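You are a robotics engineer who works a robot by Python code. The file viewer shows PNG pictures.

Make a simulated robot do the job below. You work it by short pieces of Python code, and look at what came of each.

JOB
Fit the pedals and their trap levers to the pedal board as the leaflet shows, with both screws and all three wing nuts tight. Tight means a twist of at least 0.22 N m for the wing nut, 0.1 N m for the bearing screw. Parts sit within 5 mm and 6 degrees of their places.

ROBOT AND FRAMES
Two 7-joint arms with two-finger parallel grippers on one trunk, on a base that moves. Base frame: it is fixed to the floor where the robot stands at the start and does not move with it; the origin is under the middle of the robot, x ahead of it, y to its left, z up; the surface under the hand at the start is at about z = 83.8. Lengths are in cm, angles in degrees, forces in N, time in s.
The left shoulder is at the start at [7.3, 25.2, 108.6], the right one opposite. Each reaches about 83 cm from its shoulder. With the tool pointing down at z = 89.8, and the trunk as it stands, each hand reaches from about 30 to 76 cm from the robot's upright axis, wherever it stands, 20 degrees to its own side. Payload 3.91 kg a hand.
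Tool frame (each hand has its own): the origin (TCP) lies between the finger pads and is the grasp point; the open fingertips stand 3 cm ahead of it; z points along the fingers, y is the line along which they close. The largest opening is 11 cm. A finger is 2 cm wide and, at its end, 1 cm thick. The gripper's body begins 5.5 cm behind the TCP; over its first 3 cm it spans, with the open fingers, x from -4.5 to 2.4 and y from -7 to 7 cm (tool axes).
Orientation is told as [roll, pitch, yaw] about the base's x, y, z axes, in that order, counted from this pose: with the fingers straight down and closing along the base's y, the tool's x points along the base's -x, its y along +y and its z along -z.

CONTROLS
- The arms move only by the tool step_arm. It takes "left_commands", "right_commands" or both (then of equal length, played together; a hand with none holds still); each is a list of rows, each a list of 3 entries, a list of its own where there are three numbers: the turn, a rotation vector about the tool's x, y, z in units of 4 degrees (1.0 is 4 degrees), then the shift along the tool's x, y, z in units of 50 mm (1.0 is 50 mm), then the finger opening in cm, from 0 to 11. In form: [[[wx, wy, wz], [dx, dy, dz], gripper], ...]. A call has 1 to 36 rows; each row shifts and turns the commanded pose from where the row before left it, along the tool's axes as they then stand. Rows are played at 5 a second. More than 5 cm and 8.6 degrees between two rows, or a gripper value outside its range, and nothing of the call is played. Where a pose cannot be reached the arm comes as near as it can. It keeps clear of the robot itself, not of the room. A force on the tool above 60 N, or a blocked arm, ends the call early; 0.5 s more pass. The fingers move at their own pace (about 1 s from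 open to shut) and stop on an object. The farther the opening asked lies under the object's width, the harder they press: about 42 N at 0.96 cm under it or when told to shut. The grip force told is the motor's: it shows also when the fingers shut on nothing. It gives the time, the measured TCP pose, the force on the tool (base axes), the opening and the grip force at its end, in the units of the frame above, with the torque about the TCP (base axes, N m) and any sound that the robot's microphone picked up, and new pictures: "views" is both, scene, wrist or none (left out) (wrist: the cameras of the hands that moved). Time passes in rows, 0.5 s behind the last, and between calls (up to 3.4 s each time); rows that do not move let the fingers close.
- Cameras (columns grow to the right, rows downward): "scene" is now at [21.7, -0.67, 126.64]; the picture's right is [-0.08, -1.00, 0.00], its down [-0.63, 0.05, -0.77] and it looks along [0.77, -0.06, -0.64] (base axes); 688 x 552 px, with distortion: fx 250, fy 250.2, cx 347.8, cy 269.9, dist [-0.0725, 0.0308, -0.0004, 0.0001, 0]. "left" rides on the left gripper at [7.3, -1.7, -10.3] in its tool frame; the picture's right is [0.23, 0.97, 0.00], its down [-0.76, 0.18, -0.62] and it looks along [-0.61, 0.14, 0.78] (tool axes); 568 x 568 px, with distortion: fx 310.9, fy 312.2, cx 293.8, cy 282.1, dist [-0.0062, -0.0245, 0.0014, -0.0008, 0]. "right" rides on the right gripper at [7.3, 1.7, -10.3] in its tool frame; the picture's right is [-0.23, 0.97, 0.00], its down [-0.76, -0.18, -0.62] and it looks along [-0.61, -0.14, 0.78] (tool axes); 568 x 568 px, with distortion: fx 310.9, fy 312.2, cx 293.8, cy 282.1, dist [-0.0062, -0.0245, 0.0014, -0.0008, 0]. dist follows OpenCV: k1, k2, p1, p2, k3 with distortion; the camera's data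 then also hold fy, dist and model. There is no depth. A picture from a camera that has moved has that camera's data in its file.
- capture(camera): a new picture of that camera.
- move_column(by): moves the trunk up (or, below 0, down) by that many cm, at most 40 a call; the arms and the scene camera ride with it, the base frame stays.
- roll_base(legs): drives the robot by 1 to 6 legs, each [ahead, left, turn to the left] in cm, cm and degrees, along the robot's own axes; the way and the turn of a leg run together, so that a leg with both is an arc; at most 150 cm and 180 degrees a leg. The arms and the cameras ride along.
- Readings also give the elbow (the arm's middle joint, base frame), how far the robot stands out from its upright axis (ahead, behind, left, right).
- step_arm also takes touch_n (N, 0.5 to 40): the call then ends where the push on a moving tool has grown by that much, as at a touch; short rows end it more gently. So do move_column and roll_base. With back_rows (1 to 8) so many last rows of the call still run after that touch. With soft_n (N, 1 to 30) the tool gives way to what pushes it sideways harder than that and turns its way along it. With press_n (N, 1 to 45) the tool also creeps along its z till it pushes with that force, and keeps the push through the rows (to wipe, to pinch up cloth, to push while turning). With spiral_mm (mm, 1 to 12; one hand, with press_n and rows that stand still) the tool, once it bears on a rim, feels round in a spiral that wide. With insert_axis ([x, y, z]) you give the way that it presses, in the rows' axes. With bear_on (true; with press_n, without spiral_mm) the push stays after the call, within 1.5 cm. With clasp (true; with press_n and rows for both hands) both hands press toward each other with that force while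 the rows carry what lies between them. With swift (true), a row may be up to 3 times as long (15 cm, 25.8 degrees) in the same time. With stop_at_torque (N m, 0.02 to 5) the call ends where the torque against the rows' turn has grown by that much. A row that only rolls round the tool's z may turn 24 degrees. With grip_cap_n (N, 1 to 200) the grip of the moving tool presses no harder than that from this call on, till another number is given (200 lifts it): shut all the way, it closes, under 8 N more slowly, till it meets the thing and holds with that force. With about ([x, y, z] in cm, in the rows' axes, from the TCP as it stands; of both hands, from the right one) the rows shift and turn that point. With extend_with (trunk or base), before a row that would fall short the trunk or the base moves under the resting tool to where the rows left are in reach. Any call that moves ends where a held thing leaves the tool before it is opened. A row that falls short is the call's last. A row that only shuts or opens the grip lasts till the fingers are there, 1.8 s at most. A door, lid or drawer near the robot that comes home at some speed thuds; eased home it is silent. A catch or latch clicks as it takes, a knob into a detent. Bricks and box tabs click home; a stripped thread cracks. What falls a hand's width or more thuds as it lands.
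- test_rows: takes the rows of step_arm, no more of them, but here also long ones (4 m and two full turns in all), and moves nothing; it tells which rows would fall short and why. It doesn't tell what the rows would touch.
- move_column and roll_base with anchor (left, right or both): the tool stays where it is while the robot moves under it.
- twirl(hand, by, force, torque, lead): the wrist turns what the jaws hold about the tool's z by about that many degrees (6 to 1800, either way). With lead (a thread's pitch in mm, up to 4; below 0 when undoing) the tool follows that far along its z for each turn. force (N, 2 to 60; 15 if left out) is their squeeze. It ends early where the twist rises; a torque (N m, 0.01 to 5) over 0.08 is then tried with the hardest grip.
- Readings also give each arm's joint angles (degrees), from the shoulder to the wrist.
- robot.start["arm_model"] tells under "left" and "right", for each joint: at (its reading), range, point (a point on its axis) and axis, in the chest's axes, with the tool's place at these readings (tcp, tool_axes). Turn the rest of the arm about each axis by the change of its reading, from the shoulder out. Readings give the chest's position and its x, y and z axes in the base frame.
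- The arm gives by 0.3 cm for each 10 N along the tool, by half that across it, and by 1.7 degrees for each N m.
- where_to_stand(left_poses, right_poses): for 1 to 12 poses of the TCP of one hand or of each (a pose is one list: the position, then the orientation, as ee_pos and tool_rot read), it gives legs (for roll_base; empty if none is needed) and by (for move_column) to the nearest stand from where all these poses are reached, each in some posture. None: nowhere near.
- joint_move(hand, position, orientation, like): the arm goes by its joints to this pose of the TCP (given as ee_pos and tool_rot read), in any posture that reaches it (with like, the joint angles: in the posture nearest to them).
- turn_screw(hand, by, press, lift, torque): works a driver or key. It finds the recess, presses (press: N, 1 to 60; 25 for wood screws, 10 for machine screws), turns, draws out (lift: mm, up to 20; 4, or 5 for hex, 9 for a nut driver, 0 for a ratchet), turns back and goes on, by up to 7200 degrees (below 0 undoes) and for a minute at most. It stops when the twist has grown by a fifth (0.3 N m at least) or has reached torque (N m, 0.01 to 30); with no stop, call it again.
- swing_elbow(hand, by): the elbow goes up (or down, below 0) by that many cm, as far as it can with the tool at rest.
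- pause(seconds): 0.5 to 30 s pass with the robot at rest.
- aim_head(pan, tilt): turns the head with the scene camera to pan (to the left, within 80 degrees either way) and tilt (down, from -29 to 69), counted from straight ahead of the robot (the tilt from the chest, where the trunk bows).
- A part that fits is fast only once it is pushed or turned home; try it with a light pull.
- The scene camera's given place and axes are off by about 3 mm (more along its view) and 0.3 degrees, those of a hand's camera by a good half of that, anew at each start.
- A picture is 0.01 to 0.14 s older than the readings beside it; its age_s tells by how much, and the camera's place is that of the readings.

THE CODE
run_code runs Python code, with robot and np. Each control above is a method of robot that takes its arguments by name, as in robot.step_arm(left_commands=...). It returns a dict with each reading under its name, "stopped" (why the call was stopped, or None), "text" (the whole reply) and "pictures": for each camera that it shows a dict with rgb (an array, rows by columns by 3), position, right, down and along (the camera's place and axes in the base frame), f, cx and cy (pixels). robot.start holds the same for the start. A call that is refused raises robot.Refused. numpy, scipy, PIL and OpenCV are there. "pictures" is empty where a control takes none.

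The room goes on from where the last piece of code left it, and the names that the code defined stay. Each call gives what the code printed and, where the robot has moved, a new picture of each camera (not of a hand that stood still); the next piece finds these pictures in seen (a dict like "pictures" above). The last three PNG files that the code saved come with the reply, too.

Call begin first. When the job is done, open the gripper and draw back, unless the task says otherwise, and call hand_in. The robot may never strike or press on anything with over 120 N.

Request:
begin()

```text
The code runs in /workdir/runs/start0.
time_s: 0.0
left_ee_pos: [35.55, 8.39, 113.37]
left_tool_rot: [-0.1, 0.0, 0.1]
left_force: [-0.2, -0.7, -0.3]
left_moment: [-0.01, 0.01, 0.0]
left_grip_width: 10.99
left_grasp_force: 0.1
left_joint angles: [135.5, 22.8, -60.8, 112.5, -61.6, 115.2, -80.2]
left_elbow: [37.73, 35.86, 118.03]
right_ee_pos: [46.06, -31.24, 115.56]
right_tool_rot: [0.0, -0.1, 0.0]
right_force: [-0.4, -0.5, -0.2]
right_moment: [0.05, 0.0, -0.01]
right_grip_width: 11.0
right_grasp_force: 0.1
right_joint angles: [7.4, 136.8, 41.6, 96.6, 132.7, -92.4, 34.0]
right_elbow: [19.19, -46.52, 131.18]
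trunk travel left (down, up): [-35.0, 16.4]
robot x, y, heading: [0.21, -0.01, 0.1]
stands out: [51.3, 30.6, 42.8, 54.7]
chest position: [5.56, -0.01, 109.6]
chest axes: [[0.8595, 0.0, -0.5112], [0.0, 1.0, 0.0], [0.5112, 0.0, 0.8595]]
head pan, tilt: [-4.5, 39.4]
at 0 s; pictures: scene, right, left
```

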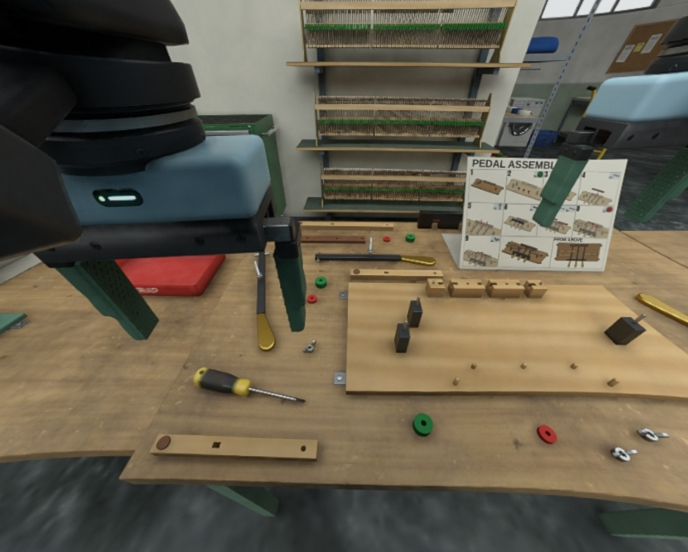

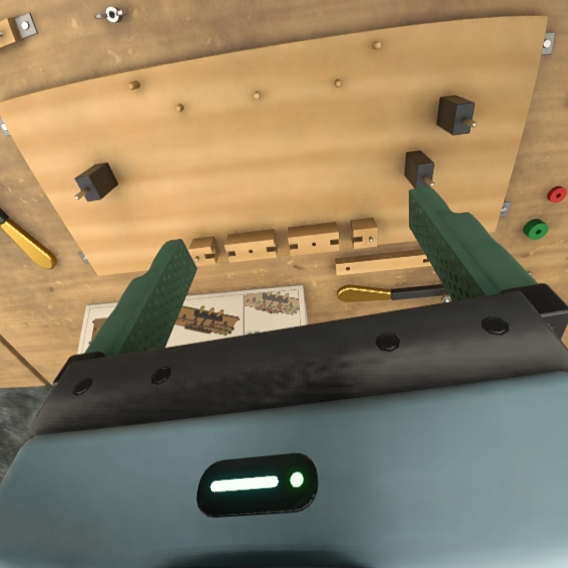

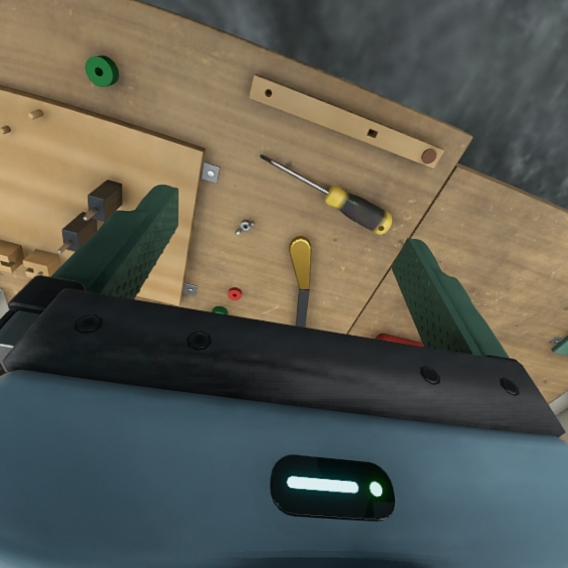

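```python
import numpy as np, cv2, json
from PIL import Image
s=robot.start
print(s.keys())
for k,v in s.items():
    if k not in('pictures','text'): print(k,v)
for k,p in s['pictures'].items():
    print(k,{a:b for a,b in p.items() if a!='rgb'})
im=s['pictures']['scene']['rgb']
Image.fromarray(im[140:290,440:650]).resize((1260,900),Image.LANCZOS).save('a.png')
print([m for m in dir(robot) if not m.startswith('_')])
```

```text
dict_keys(['stopped', 'text', 'time_s', 'left_ee_pos', 'left_tool_rot', 'left_force', 'left_moment', 'left_grip_width', 'left_grasp_force', 'left_joint angles', 'left_elbow', 'right_ee_pos', 'right_tool_rot', 'right_force', 'right_moment', 'right_grip_width', 'right_grasp_force', 'right_joint angles', 'right_elbow', 'trunk travel left (down, up)', 'robot x, y, heading', 'stands out', 'chest position', 'chest axes', 'head pan, tilt', 'pictures', 'arm_model'])
stopped None
time_s 0.0
left_ee_pos [35.55, 8.39, 113.37]
left_tool_rot [-0.1, 0.0, 0.1]
left_force [-0.2, -0.7, -0.3]
left_moment [-0.01, 0.01, 0.0]
left_grip_width 10.99
left_grasp_force 0.1
left_joint angles [135.5, 22.8, -60.8, 112.5, -61.6, 115.2, -80.2]
left_elbow [37.73, 35.86, 118.03]
right_ee_pos [46.06, -31.24, 115.56]
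right_tool_rot [0.0, -0.1, 0.0]
right_force [-0.4, -0.5, -0.2]
right_moment [0.05, 0.0, -0.01]
right_grip_width 11.0
right_grasp_force 0.1
right_joint angles [7.4, 136.8, 41.6, 96.6, 132.7, -92.4, 34.0]
right_elbow [19.19, -46.52, 131.18]
trunk travel left (down, up) [-35.0, 16.4]
robot x, y, heading [0.21, -0.01, 0.1]
stands out [51.3, 30.6, 42.8, 54.7]
chest position [5.56, -0.01, 109.6]
chest axes [[0.8595, 0.0, -0.5112], [0.0, 1.0, 0.0], [0.5112, 0.0, 0.8595]]
head pan, tilt [-4.5, 39.4]
arm_model {'left': {'at': [135.48, 22.84, -60.77, 112.51, -61.59, 115.16, -80.17], 'range': [[-66.0, 170.0], [-23.0, 147.0], [-147.0, 147.0], [2.0, 144.0], [-164.0, 164.0], [-115.0, 115.0], [-172.0, 172.0]], 'point': [[2.0, 18.2, 0.0], [2.0, 25.2, 0.0], [8.45, 29.08, 6.56], [23.17, 35.71, 23.62], [21.4, 27.1, 28.94], [14.1, 8.47, 34.95], [16.91, 8.46, 30.23]], 'axis': [[0.0, -1.0, 0.0], [-0.713, 0.0, 0.7012], [-0.6462, -0.3882, -0.6571], [0.7552, -0.45, -0.4767], [0.3495, 0.8916, -0.2879], [0.8471, -0.1694, 0.5038], [-0.511, 0.001, 0.8596]], 'slides': [False, False, False, False, False, False, False], 'tcp': [23.81, 8.45, 18.62], 'tool_axes': [[-0.8596, -0.0014, -0.511], [-0.0007, 1.0, -0.0015], [0.511, -0.001, -0.8596]]}, 'right': {'at': [7.38, 136.8, 41.6, 96.59, 132.74, -92.43, 34.05], 'range': [[-66.0, 170.0], [-23.0, 147.0], [-147.0, 147.0], [2.0, 144.0], [-164.0, 164.0], [-115.0, 115.0], [-172.0, 172.0]], 'point': [[2.0, -18.2, 0.0], [2.0, -25.2, 0.0], [1.07, -32.03, 7.22], [0.93, -46.53, 25.7], [7.67, -42.9, 32.57], [22.07, -31.22, 42.18], [24.88, -31.22, 37.46]], 'axis': [[0.0, -1.0, 0.0], [-0.9917, 0.0, -0.1285], [-0.0937, -0.6845, 0.723], [-0.7242, 0.5451, 0.4223], [0.6894, 0.5594, 0.4601], [0.4808, -0.8285, 0.287], [0.5121, -0.0004, -0.8589]], 'slides': [False, False, False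, False, False, False, False], 'tcp': [31.8, -31.22, 25.86], 'tool_axes': [[-0.8589, -0.0001, -0.5121], [0.0001, 1.0, -0.0004], [0.5121, -0.0004, -0.8589]]}}
scene {'position': array([ 21.7 ,  -0.67, 126.64]), 'right': array([-0.079 , -0.9969,  0.    ]), 'down': array([-0.6333,  0.0502, -0.7723]), 'along': array([ 0.7699, -0.061 , -0.6353]), 'f': 250.0, 'cx': 347.8, 'cy': 269.9, 'fy': 250.2, 'dist': array([-0.0725,  0.0308, -0.0004,  0.0001,  0.    ]), 'model': 'radial', 'age_s': 0.044}
right {'position': array([ 38.79, -29.52, 125.91]), 'right': array([ 2.257e-01,  9.742e-01, -7.000e-04]), 'down': array([ 0.7611, -0.1759,  0.6242]), 'along': array([ 0.608 , -0.1414, -0.7812]), 'f': 310.9, 'cx': 293.8, 'cy': 282.1, 'fy': 312.2, 'dist': array([-0.0062, -0.0245,  0.0014, -0.0008,  0.    ]), 'model': 'radial', 'age_s': 0.016}
left {'position': array([ 28.27,   6.78, 123.7 ]), 'right': array([-0.2284,  0.9735, -0.0012]), 'down': array([0.7615, 0.1794, 0.6229]), 'along': array([ 0.6067,  0.1413, -0.7823]), 'f': 310.9, 'cx': 293.8, 'cy': 282.1, 'fy': 312.2, 'dist': array([-0.0062, -0.0245,  0.0014, -0.0008,  0.    ]), 'model': 'radial', 'age_s': 0.034}
['Refused', 'start']
at 0 s; pictures: a.png
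```

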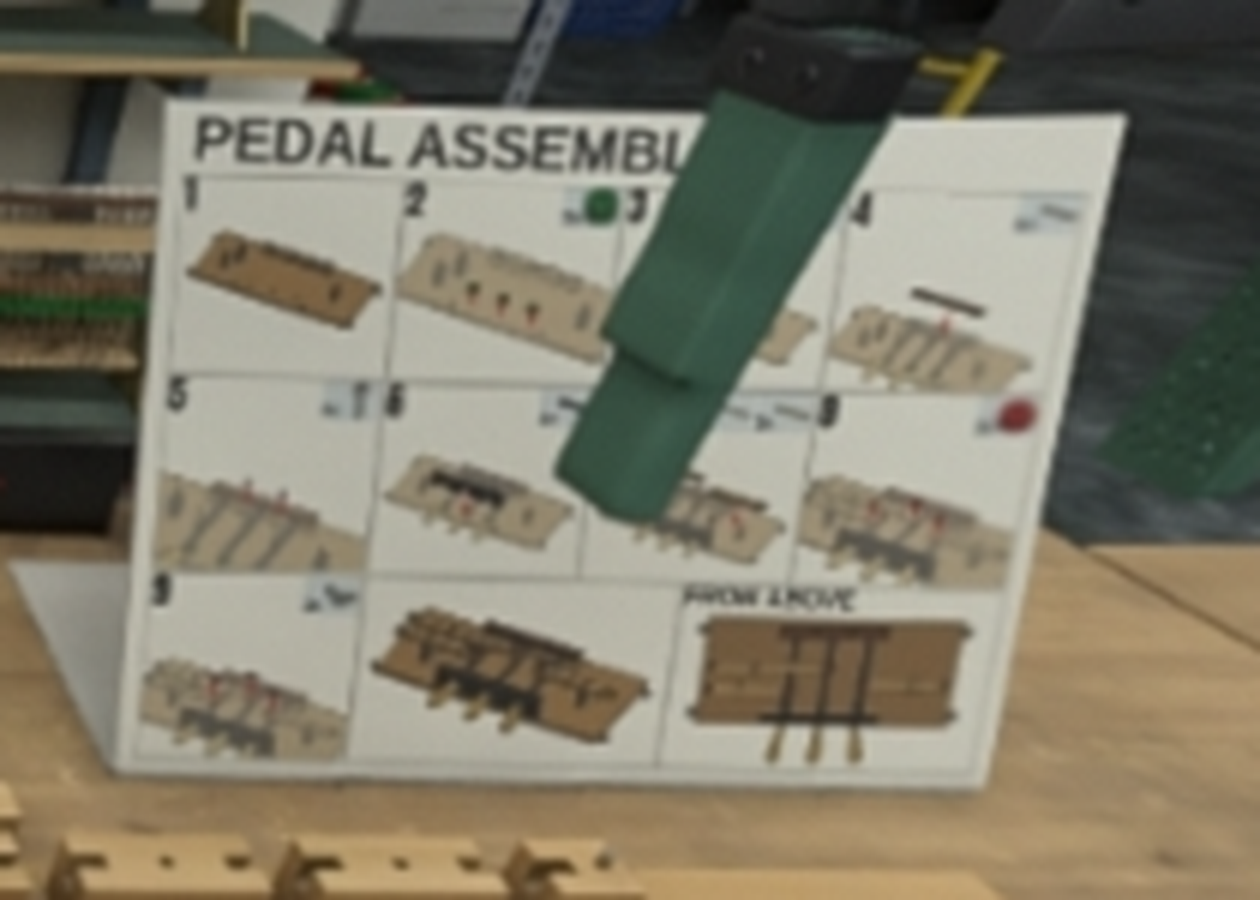

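```python
lib = r'''
import numpy as np, cv2, json, time
from PIL import Image, ImageDraw
from scipy.spatial.transform import Rotation as Rot
np.set_printoptions(precision=2,suppress=True,linewidth=160)
R0=np.diag([-1.,1,-1])
def rpy2R(r): return Rot.from_euler('xyz',r,degrees=True).as_matrix()@R0
def R2rpy(R): return Rot.from_matrix(R@R0).as_euler('xyz',degrees=True)
def rotv(v): return Rot.from_rotvec(np.radians(np.array(v,float))).as_matrix()
def Kof(p): return np.array([[p['f'],0,p['cx']],[0,p.get('fy',p['f']),p['cy']],[0,0,1.]])
def Cof(p): return np.array([p['right'],p['down'],p['along']],float)
def ray(p,uv):
    n=cv2.undistortPointsIter(np.array(uv,float).reshape(-1,1,2),Kof(p),np.array(p['dist'],float),None,None,(3,50,1e-9)).reshape(-1,2)
    d=np.c_[n,np.ones(len(n))]@Cof(p)
    d/=np.linalg.norm(d,axis=1)[:,None]
    return d[0] if np.ndim(uv)==1 else d
def bp(p,uv,z):
    d=ray(p,uv); o=np.array(p['position'])
    return o+d*((z-o[2])/d[...,2])[...,None]
def proj(p,X):
    X=np.array(X,float); c=(X.reshape(-1,3)-p['position'])@Cof(p).T
    uv=cv2.projectPoints(c,np.zeros(3),np.zeros(3),Kof(p),np.array(p['dist'],float))[0].reshape(-1,2)
    return uv[0] if X.ndim==1 else uv
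def tri(obs):
    A=np.zeros((3,3));b=np.zeros(3)
    for p,uv in obs:
        d=ray(p,uv);M=np.eye(3)-np.outer(d,d);A+=M;b+=M@np.array(p['position'])
    X=np.linalg.solve(A,b)
    return X,[np.round(proj(p,X)-np.array(uv),1).tolist() for p,uv in obs]
def crop(p,box,name,s=None,grid=20,marks=None):
    im=p['rgb'] if isinstance(p,dict) else p
    x0,y0,x1,y1=[int(v) for v in box]
    if s is None: s=max(1,int(min(1100/(x1-x0),1000/(y1-y0))))
    I=Image.fromarray(im).crop((x0,y0,x1,y1)).resize(((x1-x0)*s,(y1-y0)*s),Image.BICUBIC)
    d=ImageDraw.Draw(I)
    if grid:
        for x in range(-(-x0//grid)*grid,x1,grid):
            X=(x-x0+.5)*s; d.line([X,0,X,8],fill=(255,255,0)); d.text((X+2,8),str(x),fill=(255,255,0))
            for y in range(-(-y0//grid)*grid,y1,grid):
                Y=(y-y0+.5)*s; d.ellipse([X-1,Y-1,X+1,Y+1],fill=(0,255,255))
        for y in range(-(-y0//grid)*grid,y1,grid):
            Y=(y-y0+.5)*s; d.line([0,Y,8,Y],fill=(255,255,0)); d.text((10,Y-4),str(y),fill=(255,255,0))
    if marks is not None:
        for u,v in np.array(marks).reshape(-1,2):
            X=(u-x0+.5)*s;Y=(v-y0+.5)*s
            d.line([X-5,Y,X+5,Y],fill=(255,0,255));d.line([X,Y-5,X,Y+5],fill=(255,0,255))
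    if name: I.save(name)
    return I
def ortho(p,z,xr,yr,name,ppc=20,grid=2,marks=None):
    # top view: up = +x, left = +y
    H=int((xr[1]-xr[0])*ppc);W=int((yr[1]-yr[0])*ppc)
    xs=xr[1]-(np.arange(H)+.5)/ppc; ys=yr[1]-(np.arange(W)+.5)/ppc
    XX,YY=np.meshgrid(xs,ys,indexing='ij')
    c=(np.stack([XX,YY,np.full_like(XX,z)],-1)-p['position'])@Cof(p).T
    a=c[...,0]/c[...,2];b=c[...,1]/c[...,2];r2=a*a+b*b;k=p['dist']
    f=1+k[0]*r2+k[1]*r2*r2
    u=p['f']*(a*f+2*k[2]*a*b+k[3]*(r2+2*a*a))+p['cx'];v=p['fy']*(b*f+k[2]*(r2+2*b*b)+2*k[3]*a*b)+p['cy']
    u[(c[...,2]<=0)|(r2>3.3)]=-10
    im=cv2.remap(p['rgb'],u.astype(np.float32),v.astype(np.float32),cv2.INTER_CUBIC)
    if name is None: return im
    I=Image.fromarray(im);d=ImageDraw.Draw(I)
    if grid:
        for x in np.arange(np.ceil(xr[0]/grid)*grid,xr[1],grid):
            Y=(xr[1]-x)*ppc; d.text((2,Y-5),'%g'%x,fill=(255,255,0))
            for y in np.arange(np.ceil(yr[0]/grid)*grid,yr[1],grid):
                X=(yr[1]-y)*ppc; d.ellipse([X-1,Y-1,X+1,Y+1],fill=(0,255,255))
        for y in np.arange(np.ceil(yr[0]/grid)*grid,yr[1],grid):
            d.text(((yr[1]-y)*ppc-6,2),'%g'%y,fill=(255,255,0))
    if marks is not None:
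        for m in marks:
            X=(yr[1]-m[1])*ppc;Y=(xr[1]-m[0])*ppc
            d.line([X-5,Y,X+5,Y],fill=(255,0,255));d.line([X,Y-5,X,Y+5],fill=(255,0,255))
    I.save(name); return im
'''
open('lib.py','w').write(lib); exec(lib)
S={'last':robot.start}
P0=robot.start['pictures']
ortho(P0['scene'],83.8,(20,110),(-85,45),'a.png',ppc=10,grid=5)
for uv in [(461,268),(604,271),(127,478),(347,392),(348,284)]: print(uv,bp(P0['scene'],uv,83.8))
```

```text
(461, 268) [ 71.96 -36.    83.8 ]
(604, 271) [ 67.42 -76.24  83.8 ]
(127, 478) [31.37 28.84 83.8 ]
(347, 392) [40.87 -2.05 83.8 ]
(348, 284) [68.03 -4.39 83.8 ]
at 0 s; pictures: a.png
```

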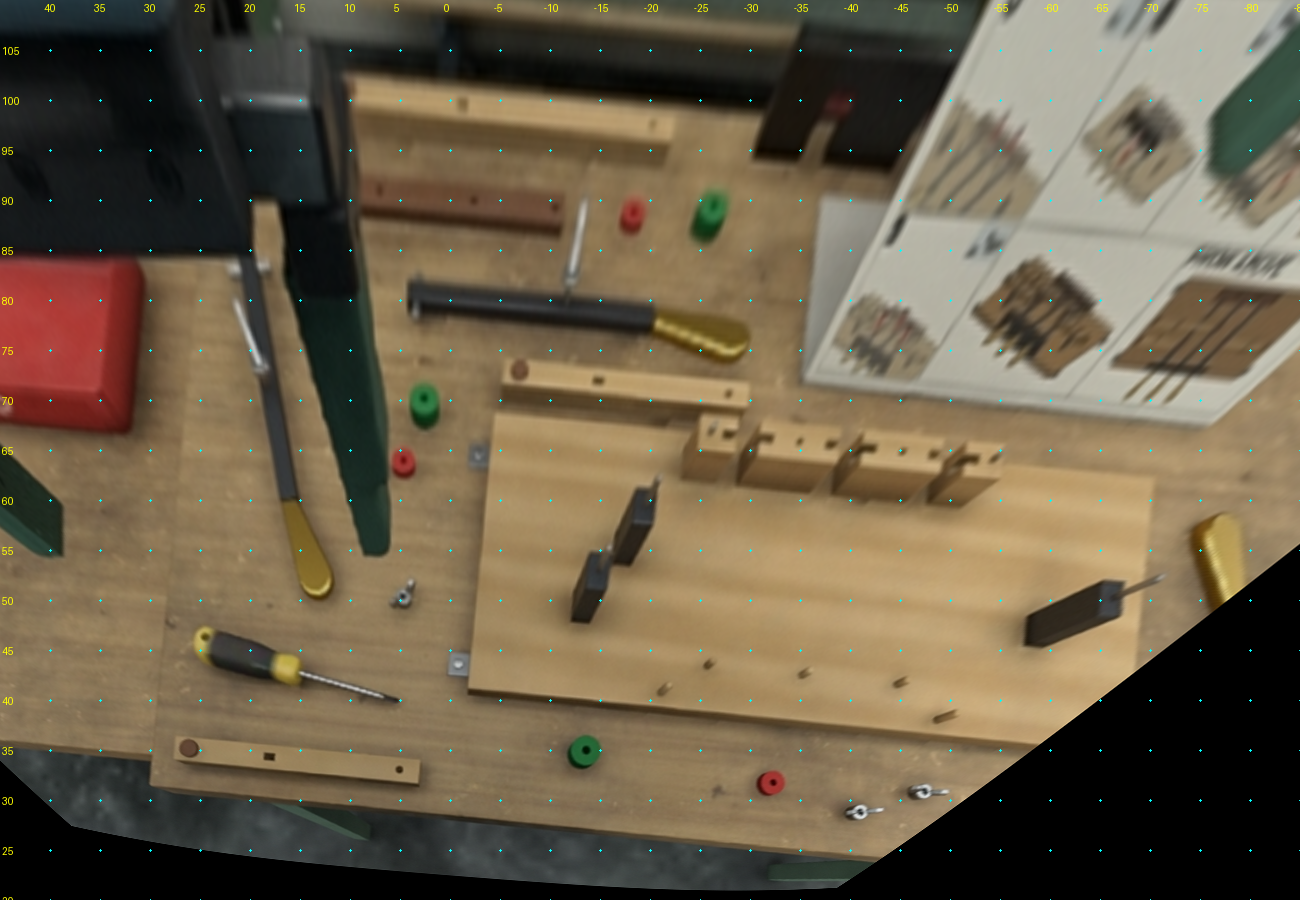

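```python
lib2 = r'''
def upd(r):
    S['last']=r; return r
def pose(h):
    r=S['last']; return np.array(r[h+'_ee_pos'],float), rpy2R(r[h+'_tool_rot'])
def show(r=None,hs=('left','right')):
    r=r or S['last']
    print('t',r['time_s'],'stopped:',r['stopped'])
    for h in hs:
        print(' ',h,r[h+'_ee_pos'],r[h+'_tool_rot'],'F',r[h+'_force'],'M',r[h+'_moment'],'w',r[h+'_grip_width'],'g',r[h+'_grasp_force'],'q',r[h+'_joint angles'],'el',r[h+'_elbow'])
G={'left':11.,'right':11.}
def mkrows(p0,R0_,p1,R1,g,step=4.5,astep=8.,nmin=1):
    rv=Rot.from_matrix(R0_.T@R1).as_rotvec(degrees=True); d=np.array(p1,float)-p0
    n=int(max(nmin,np.ceil(np.linalg.norm(d)/step-1e-9),np.ceil(np.linalg.norm(rv)/astep-1e-9)))
    rows=[];R=R0_.copy()
    for i in range(n):
        rows.append([(rv/n/4).tolist(),(R.T@d/n/5).tolist(),float(g)]); R=R@rotv(rv/n)
    return rows
def still(g,n=1): return [[[0,0,0],[0,0,0],float(g)] for _ in range(n)]
def play(h,rows,**kw):
    r=None
    for i in range(0,len(rows),36):
        r=upd(robot.step_arm(**{h+'_commands':rows[i:i+36]},**kw)); G[h]=rows[min(i+35,len(rows)-1)][2]
        if r['stopped']: print('STOP',r['stopped']); break
    return r
def test(h,p1,R1=None):
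    p,R=pose(h)
    r=robot.test_rows(**{h+'_commands':mkrows(p,R,p1,R if R1 is None else R1,G[h],step=12,astep=25)[:36]})
    return r['text']
def cap(c):
    r=robot.capture(camera=c); return r['pictures'][c]
'''
open('lib2.py','w').write(lib2); exec(lib2)
r=upd(robot.aim_head(pan=-55,tilt=40)); A=r['pictures']['scene']; Image.fromarray(A['rgb']).save('a.png')
print(r['text'])
ortho(A,83.8,(10,110),(-130,-20),'b.png',ppc=10,grid=5)
r=upd(robot.aim_head(pan=-20,tilt=40))
```

```text
time_s: 1.2
left_ee_pos: [35.55, 8.39, 113.37]
left_tool_rot: [-0.1, 0.0, 0.1]
left_force: [0.5, -0.3, 0.1]
left_moment: [-0.01, -0.01, -0.01]
left_grip_width: 10.99
left_grasp_force: 0.1
left_joint angles: [135.5, 22.8, -60.8, 112.5, -61.6, 115.2, -80.2]
left_elbow: [37.73, 35.86, 118.03]
right_ee_pos: [46.06, -31.24, 115.56]
right_tool_rot: [0.0, -0.1, 0.0]
right_force: [0.4, 0.2, 0.6]
right_moment: [-0.02, 0.02, 0.02]
right_grip_width: 11.0
right_grasp_force: 0.1
right_joint angles: [7.4, 136.8, 41.6, 96.6, 132.7, -92.4, 34.0]
right_elbow: [19.19, -46.52, 131.18]
trunk travel left (down, up): [-35.0, 16.4]
robot x, y, heading: [0.21, -0.01, 0.1]
stands out: [51.3, 30.6, 42.8, 54.7]
chest position: [5.56, -0.01, 109.6]
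chest axes: [[0.8595, 0.0, -0.5112], [0.0, 1.0, 0.0], [0.5112, 0.0, 0.8595]]
head pan, tilt: [-21.4, 39.7]
cut short: leg 1
at 2 s; pictures: scene, a.png, b.png
```

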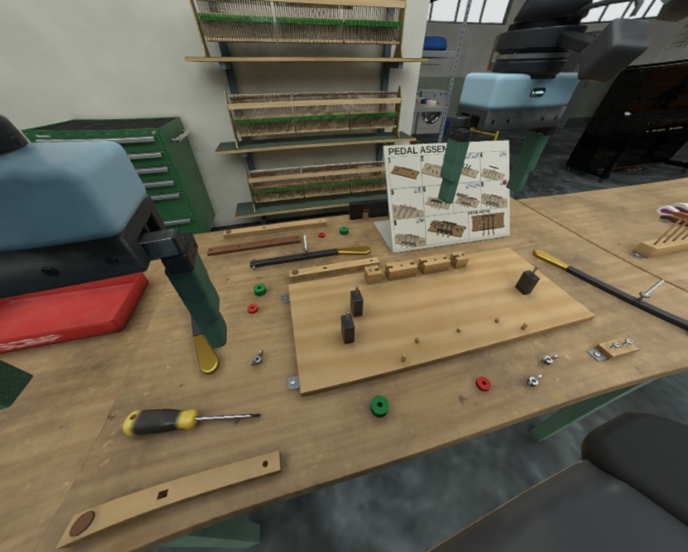

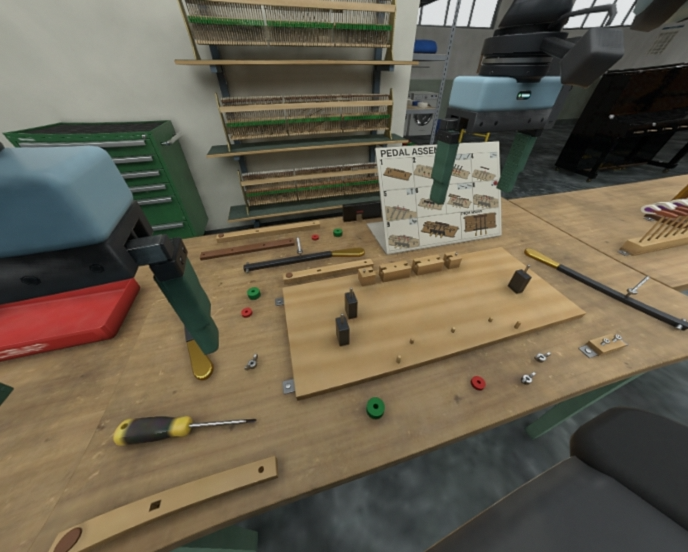

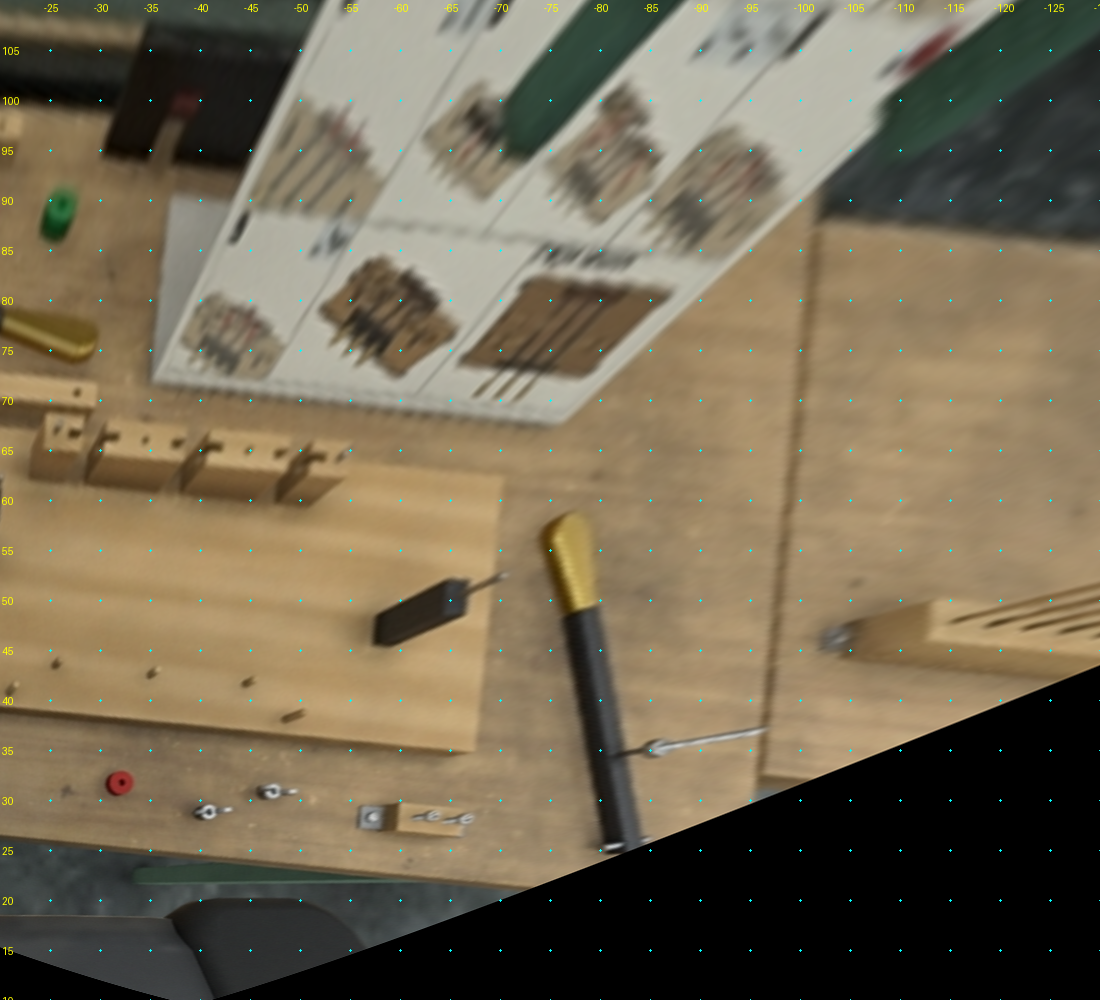

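```python
p=P0['scene']
BL=bp(p,(459.5,268.5),83.8);BR=bp(p,(604,271),83.8)
e=(BR-BL)/np.linalg.norm(BR-BL)
def onplane(p,uv,P,n):
    d=ray(p,uv);o=np.array(p['position']);return o+d*((P-o)@n/(d@n))
TL=onplane(p,(467.5,156),BL,e);TR=onplane(p,(627.5,159),BR,e)
print(BL,BR,TL,TR)
CAM={'right':(np.array([7.3,1.7,-10.3])),'left':np.array([7.3,-1.7,-10.3])}
for h in('left','right'):
    pp,R=np.array(robot.start[h+'_ee_pos']),rpy2R(robot.start[h+'_tool_rot'])
    print(h,R.T@(P0[h]['position']-pp),Cof(P0[h])@R)
for pit in (-40,-50,-60):
    print(pit,test('right',[58,-50,103],rpy2R([0,pit,-15])))
```

```text
[ 71.78 -35.48  83.8 ] [ 67.42 -76.24  83.8 ] [ 86.79 -37.09 109.25] [ 81.85 -77.78 109.26]
left [  7.28  -1.62 -10.33] [[ 0.23  0.97 -0.  ]
 [-0.76  0.18 -0.62]
 [-0.61  0.14  0.78]]
right [  7.25   1.72 -10.36] [[-0.23  0.97  0.  ]
 [-0.76 -0.18 -0.62]
 [-0.61 -0.14  0.78]]
-40 every row is in reach
-50 every row is in reach
-60 every row is in reach
at 2 s; pictures: scene
```

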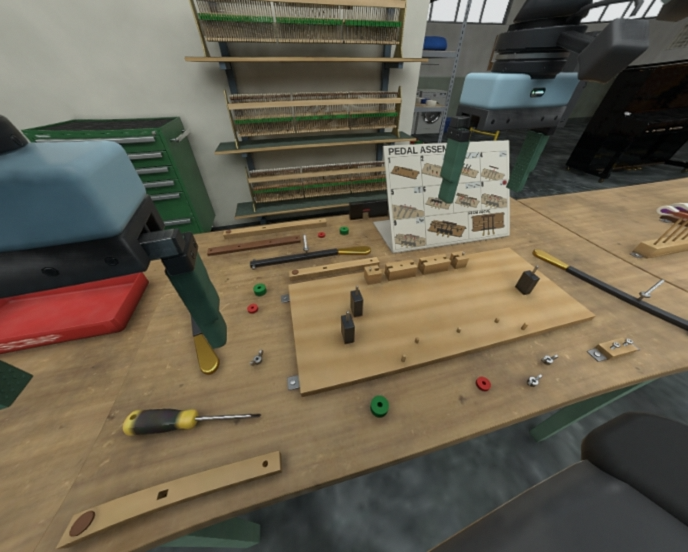

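```python
lib3=r'''
def go(h,p1,R1=None,g=None,step=4.5,astep=8.,**kw):
    p,R=pose(h)
    if R1 is None: R1=R
    elif np.ndim(R1)==1: R1=rpy2R(R1)
    if g is None: g=G[h]
    r=play(h,mkrows(p,R,p1,R1,g,step,astep),**kw)
    p,R=pose(h)
    e=np.linalg.norm(p-np.array(p1));a=np.degrees(Rot.from_matrix(R.T@R1).magnitude())
    if e>0.3 or a>1: print('  off',h,np.round(p-np.array(p1),2),round(a,1))
    return r
def rect(p,O,ex,ey,w,hh,ppc):
    a=(np.arange(int(w*ppc))+.5)/ppc;b=(np.arange(int(hh*ppc))+.5)/ppc
    X=O+a[None,:,None]*ex+b[:,None,None]*ey
    uv=proj(p,X.reshape(-1,3)).reshape(len(b),len(a),2).astype(np.float32)
    return cv2.remap(p['rgb'],uv[...,0],uv[...,1],cv2.INTER_CUBIC)
'''
open('lib3.py','w').write(lib3); exec(lib3)
r=go('right',[64,-55,108],[0,-40,-15]); show()
L1=cap('right')
lex=(BR-BL)/np.linalg.norm(BR-BL); ley=(BL-TL)/np.linalg.norm(BL-TL)
Image.fromarray(rect(L1,TL-lex*1-ley*1,lex,ley,43,32,28)).save('a.png')
```

```text
t 4.2 stopped: None
  left [35.52, 8.41, 113.38] [-0.1, 0.0, 0.1] F [0.0, -0.4, -0.4] M [0.02, 0.01, -0.03] w 10.99 g 0.0 q [135.5, 22.8, -60.8, 112.5, -61.6, 115.2, -80.2] el [37.73, 35.86, 118.03]
  right [64.1, -54.94, 108.08] [-0.3, -39.9, -14.5] F [0.7, -0.7, -0.1] M [0.0, -0.02, 0.0] w 11.0 g 0.1 q [-7.5, 123.6, 33.5, 75.8, 100.7, -50.6, 26.2] el [21.52, -52.1, 122.59]
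at 4 s; pictures: scene, right, a.png
```

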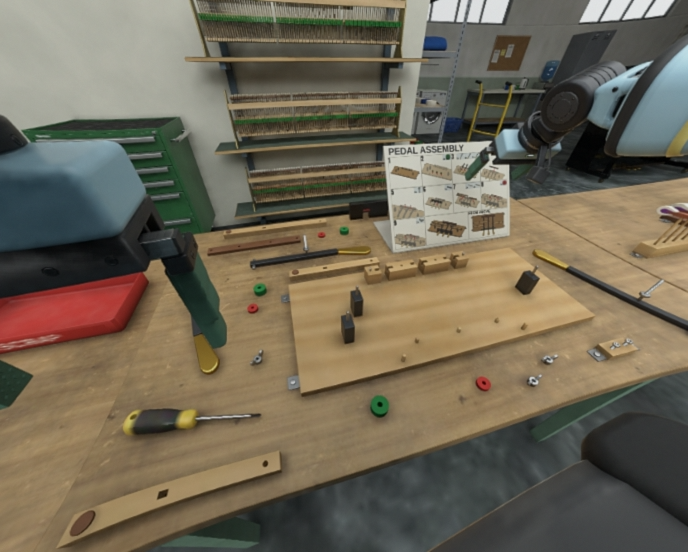

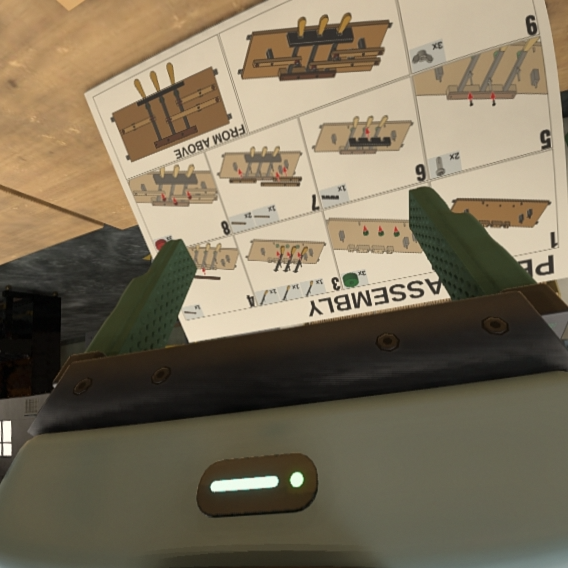

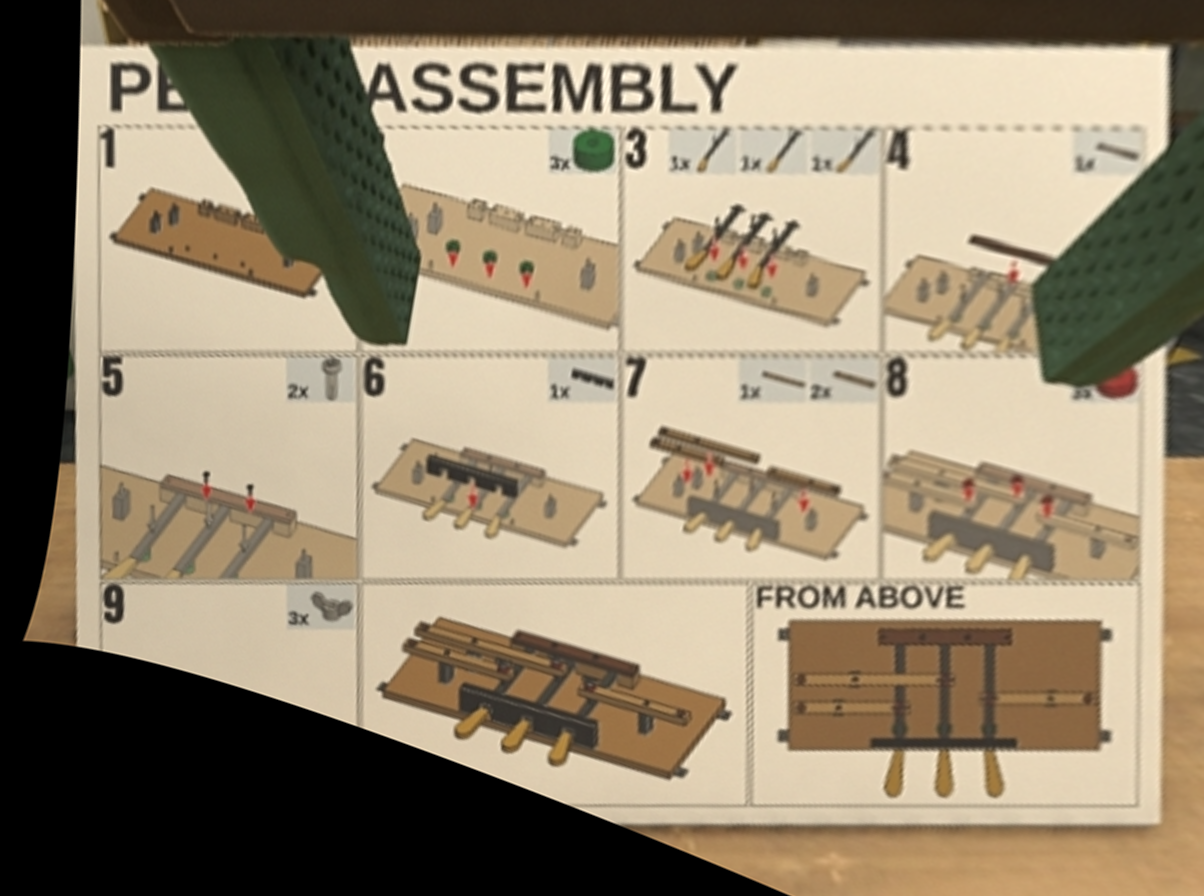

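```python
ln=np.cross(ley,lex); ln=ln if ln[2]>0 else -ln; print(ln)
def leafview(a,b,d=19):
    C=TL+lex*a+ley*b
    R=rpy2R([0,-38,-10])
    # camera ray through px (290,170) in tool axes
    rt=rpy2R(robot.start['right_tool_rot']).T@ray(P0['right'],(290,165))
    rb=R@rt
    cam=C-rb*d/abs(rb@ln)
    tcp=cam-R@CAM['right']
    tip=tcp+3*R[:,2]
    print('tcp',tcp,'tip clearance',(tip-TL)@ln, 'cam z',cam[2])
    return tcp,R
ims=[]
for i,(a,b) in enumerate([(27,7),(27,15),(30,23)]):
    t,R=leafview(a,b); go('right',t,R,step=3)
    pause=robot.pause(seconds=0.5); upd(pause)
    L=cap('right')
    Image.fromarray(rect(L,TL+lex*(a-12)+ley*(b-6),lex,ley,24,12,55)).save('abc'[i]+'.png')
```

```text
[-0.86  0.09  0.51]
tcp [ 76.73 -63.05 110.51] tip clearance 4.082491273471659 cam z 114.13650459240503
  off right [-4.7   2.97 -1.04] 2.2
tcp [ 72.67 -62.62 103.63] tip clearance 4.082491273471656 cam z 107.25571942238737
  off right [-0.58  2.1   4.74] 1.6
tcp [ 68.29 -65.16  96.75] tip clearance 4.082491273471662 cam z 100.37493425236971
at 9 s; pictures: scene, right, a.png, b.png, c.png
```

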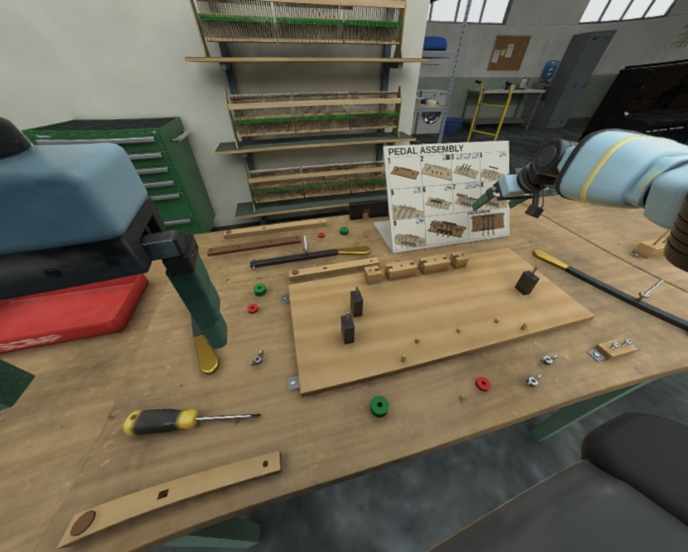

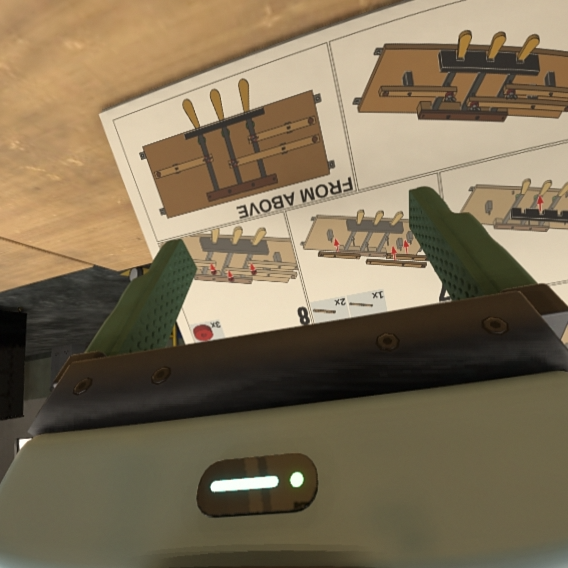

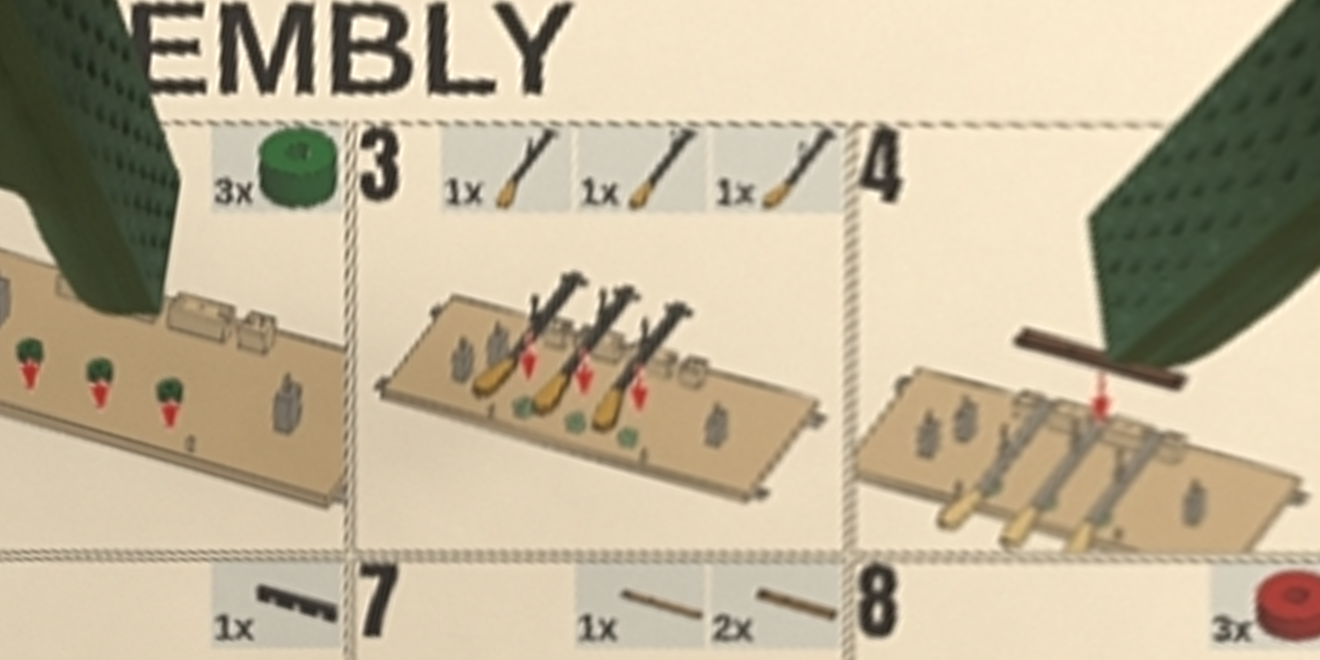

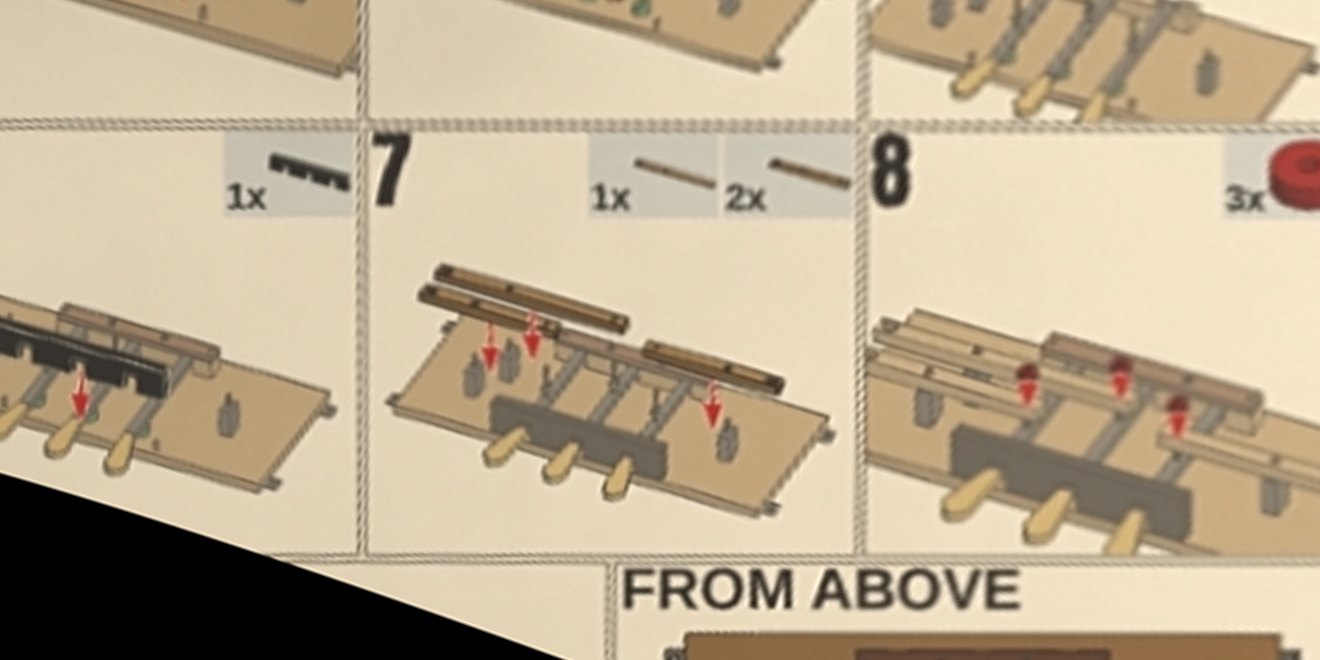

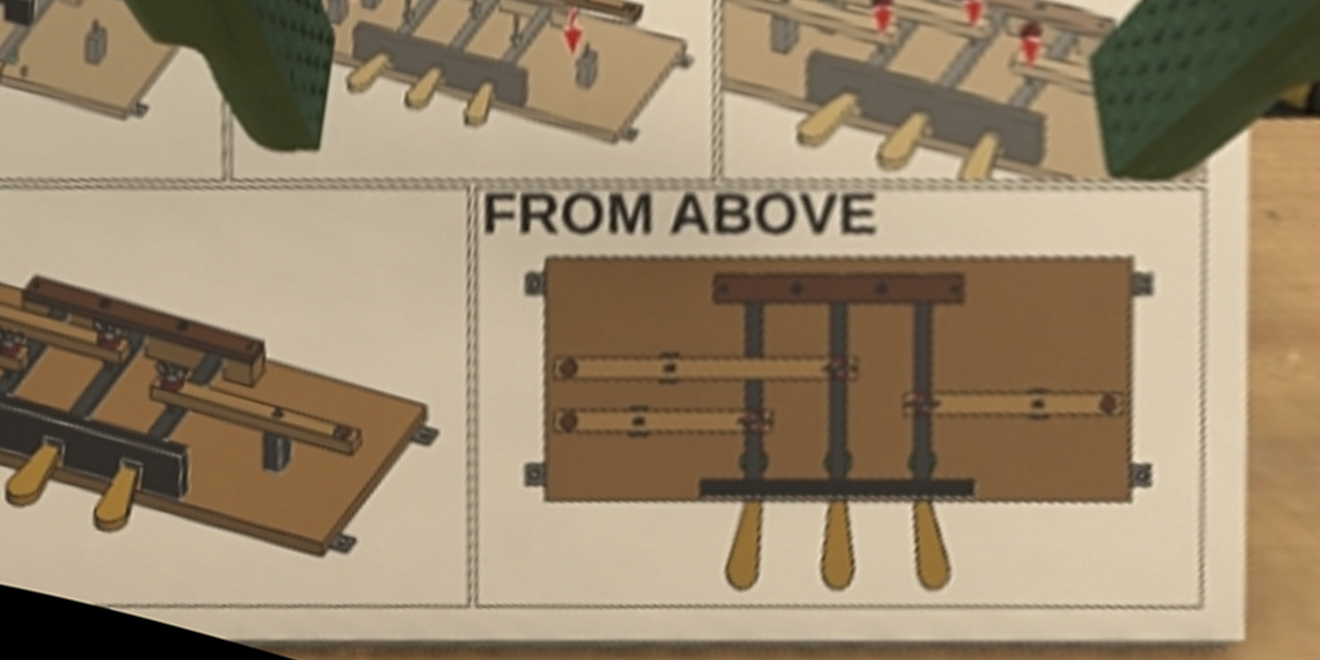

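```python
lib4=r'''
def go(h,p1,R1=None,g=None,step=4.5,astep=8.,check=True,**kw):
    p,R=pose(h)
    if R1 is None: R1=R
    elif np.ndim(R1)==1: R1=rpy2R(R1)
    if g is None: g=G[h]
    rows=mkrows(p,R,p1,R1,g,step,astep)
    if check:
        t=robot.test_rows(**{h+'_commands':mkrows(p,R,p1,R1,g)[:36]})['text']
        if 'every row is in reach' not in t: raise RuntimeError(t)
    r=play(h,rows,**kw)
    p,R=pose(h)
    e=np.linalg.norm(p-np.array(p1));a=np.degrees(Rot.from_matrix(R.T@R1).magnitude())
    if e>0.3 or a>1: print('  off',h,np.round(p-np.array(p1),2),round(a,1))
    return r
def wait(s=0.5): return upd(robot.pause(seconds=s))
'''
open('lib4.py','w').write(lib4); exec(lib4)
go('right',[56,-62,106],[0,-20,-10])
go('right',[42,-62,108],[0,0,-10])
go('left',[42,30,112],[0,0,0])
r=upd(robot.aim_head(pan=-5,tilt=40)); show()
A=r['pictures']['scene']
ortho(A,84.5,(60,110),(-50,35),'a.png',ppc=14,grid=5)
```

```text
t 14.8 stopped: None
  left [41.9, 30.13, 112.17] [-0.1, 0.0, 0.1] F [0.2, 1.1, -0.1] M [0.01, 0.0, 0.01] w 10.99 g 0.0 q [146.9, 58.5, -81.2, 109.9, -64.8, 113.5, -122.2] el [25.09, 51.91, 117.74]
  right [41.98, -62.17, 108.0] [0.1, 0.5, -9.9] F [-0.2, -0.3, 0.2] M [0.01, -0.03, 0.0] w 11.0 g 0.1 q [10.9, 105.8, 34.2, 76.2, 101.9, -106.9, 5.2] el [13.4, -57.05, 118.02]
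at 15 s; pictures: scene, right, left, a.png
```

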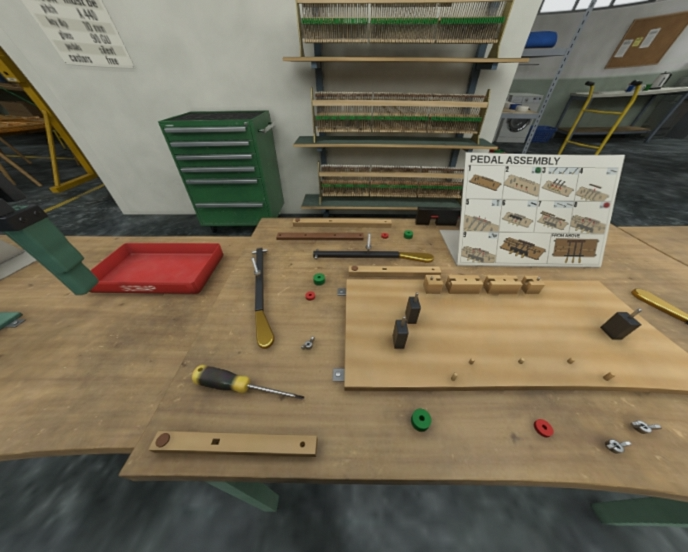

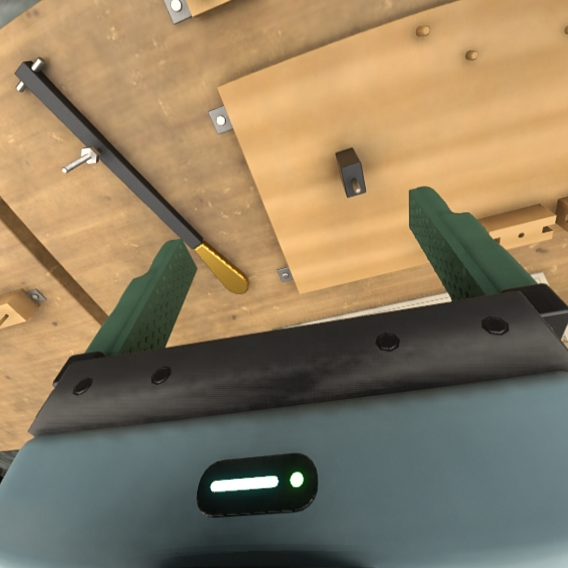

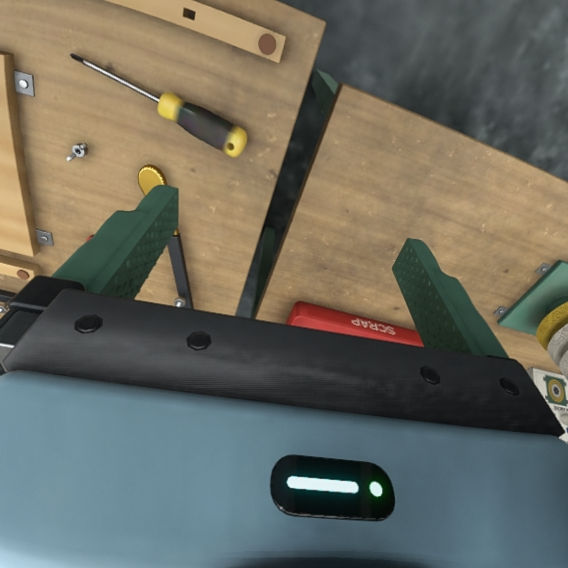

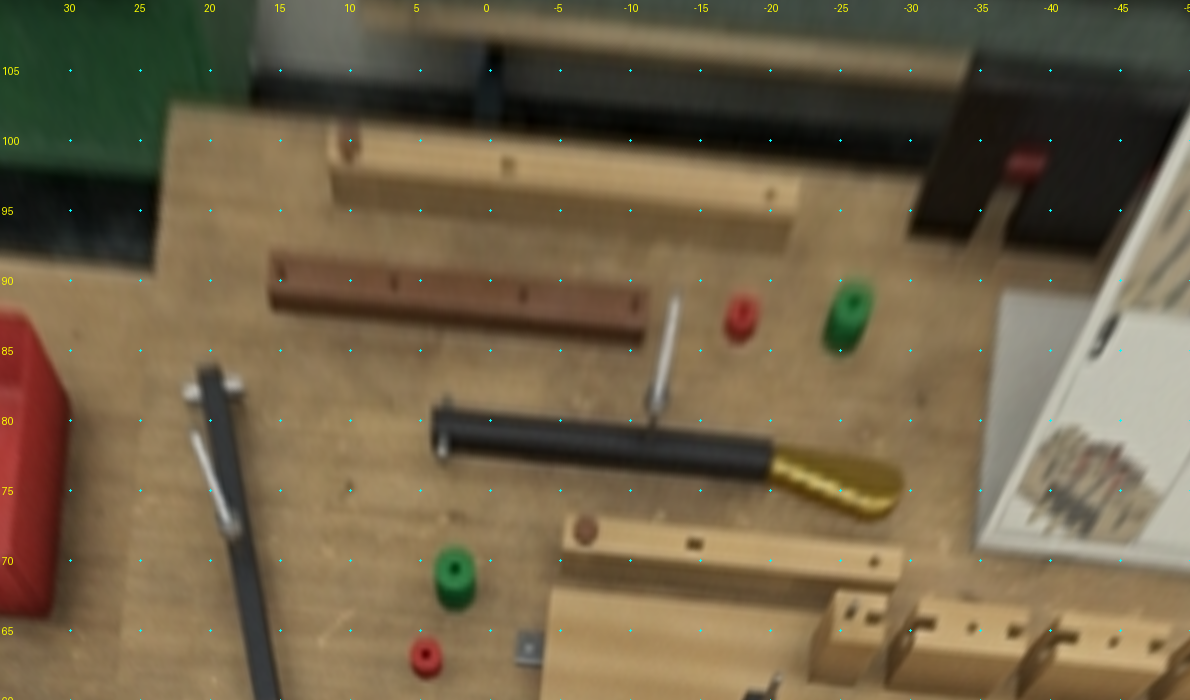

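```python
r=upd(robot.aim_head(pan=0,tilt=69)); B=r['pictures']['scene']; Image.fromarray(B['rgb']).save('a.png'); print(r['head pan, tilt'])
r=upd(robot.aim_head(pan=-5,tilt=40))
for uv in [(200,226),(276,226),(130,215)]: print(uv,bp(A,uv,0))
for hp,key in [([94,-35,90,0,0,0],'right_poses'),([94,-35,90,0,-30,0],'right_poses'),([96,-5,86,0,0,0],'left_poses'),([96,-5,86,0,-30,0],'left_poses'),([87,-25,86,0,0,0],'right_poses')]:
    print(hp,robot.where_to_stand(**{key:[hp]})['text'])
```

```text
[-0.1, 68.7]
(200, 226) [253.92 130.83   0.  ]
(276, 226) [245.65  51.95   0.  ]
(130, 215) [287.77 221.51   0.  ]
[94, -35, 90, 0, 0, 0] legs: [[22.5, -15.0, 0.0], [0.0, 0.0, 30.0]]
by: 10.0
[94, -35, 90, 0, -30, 0] legs: [[15.0, -7.5, 0.0], [0.0, 0.0, 30.0]]
by: 0.0
[96, -5, 86, 0, 0, 0] legs: [[22.5, -22.5, 0.0], [0.0, 0.0, -30.0]]
by: 10.0
[96, -5, 86, 0, -30, 0] legs: [[22.5, -15.0, 0.0], [0.0, 0.0, -30.0]]
by: 10.0
[87, -25, 86, 0, 0, 0] legs: [[22.5, -7.5, 0.0], [0.0, 0.0, 30.0]]
by: 10.0
at 17 s; pictures: scene, a.png
```

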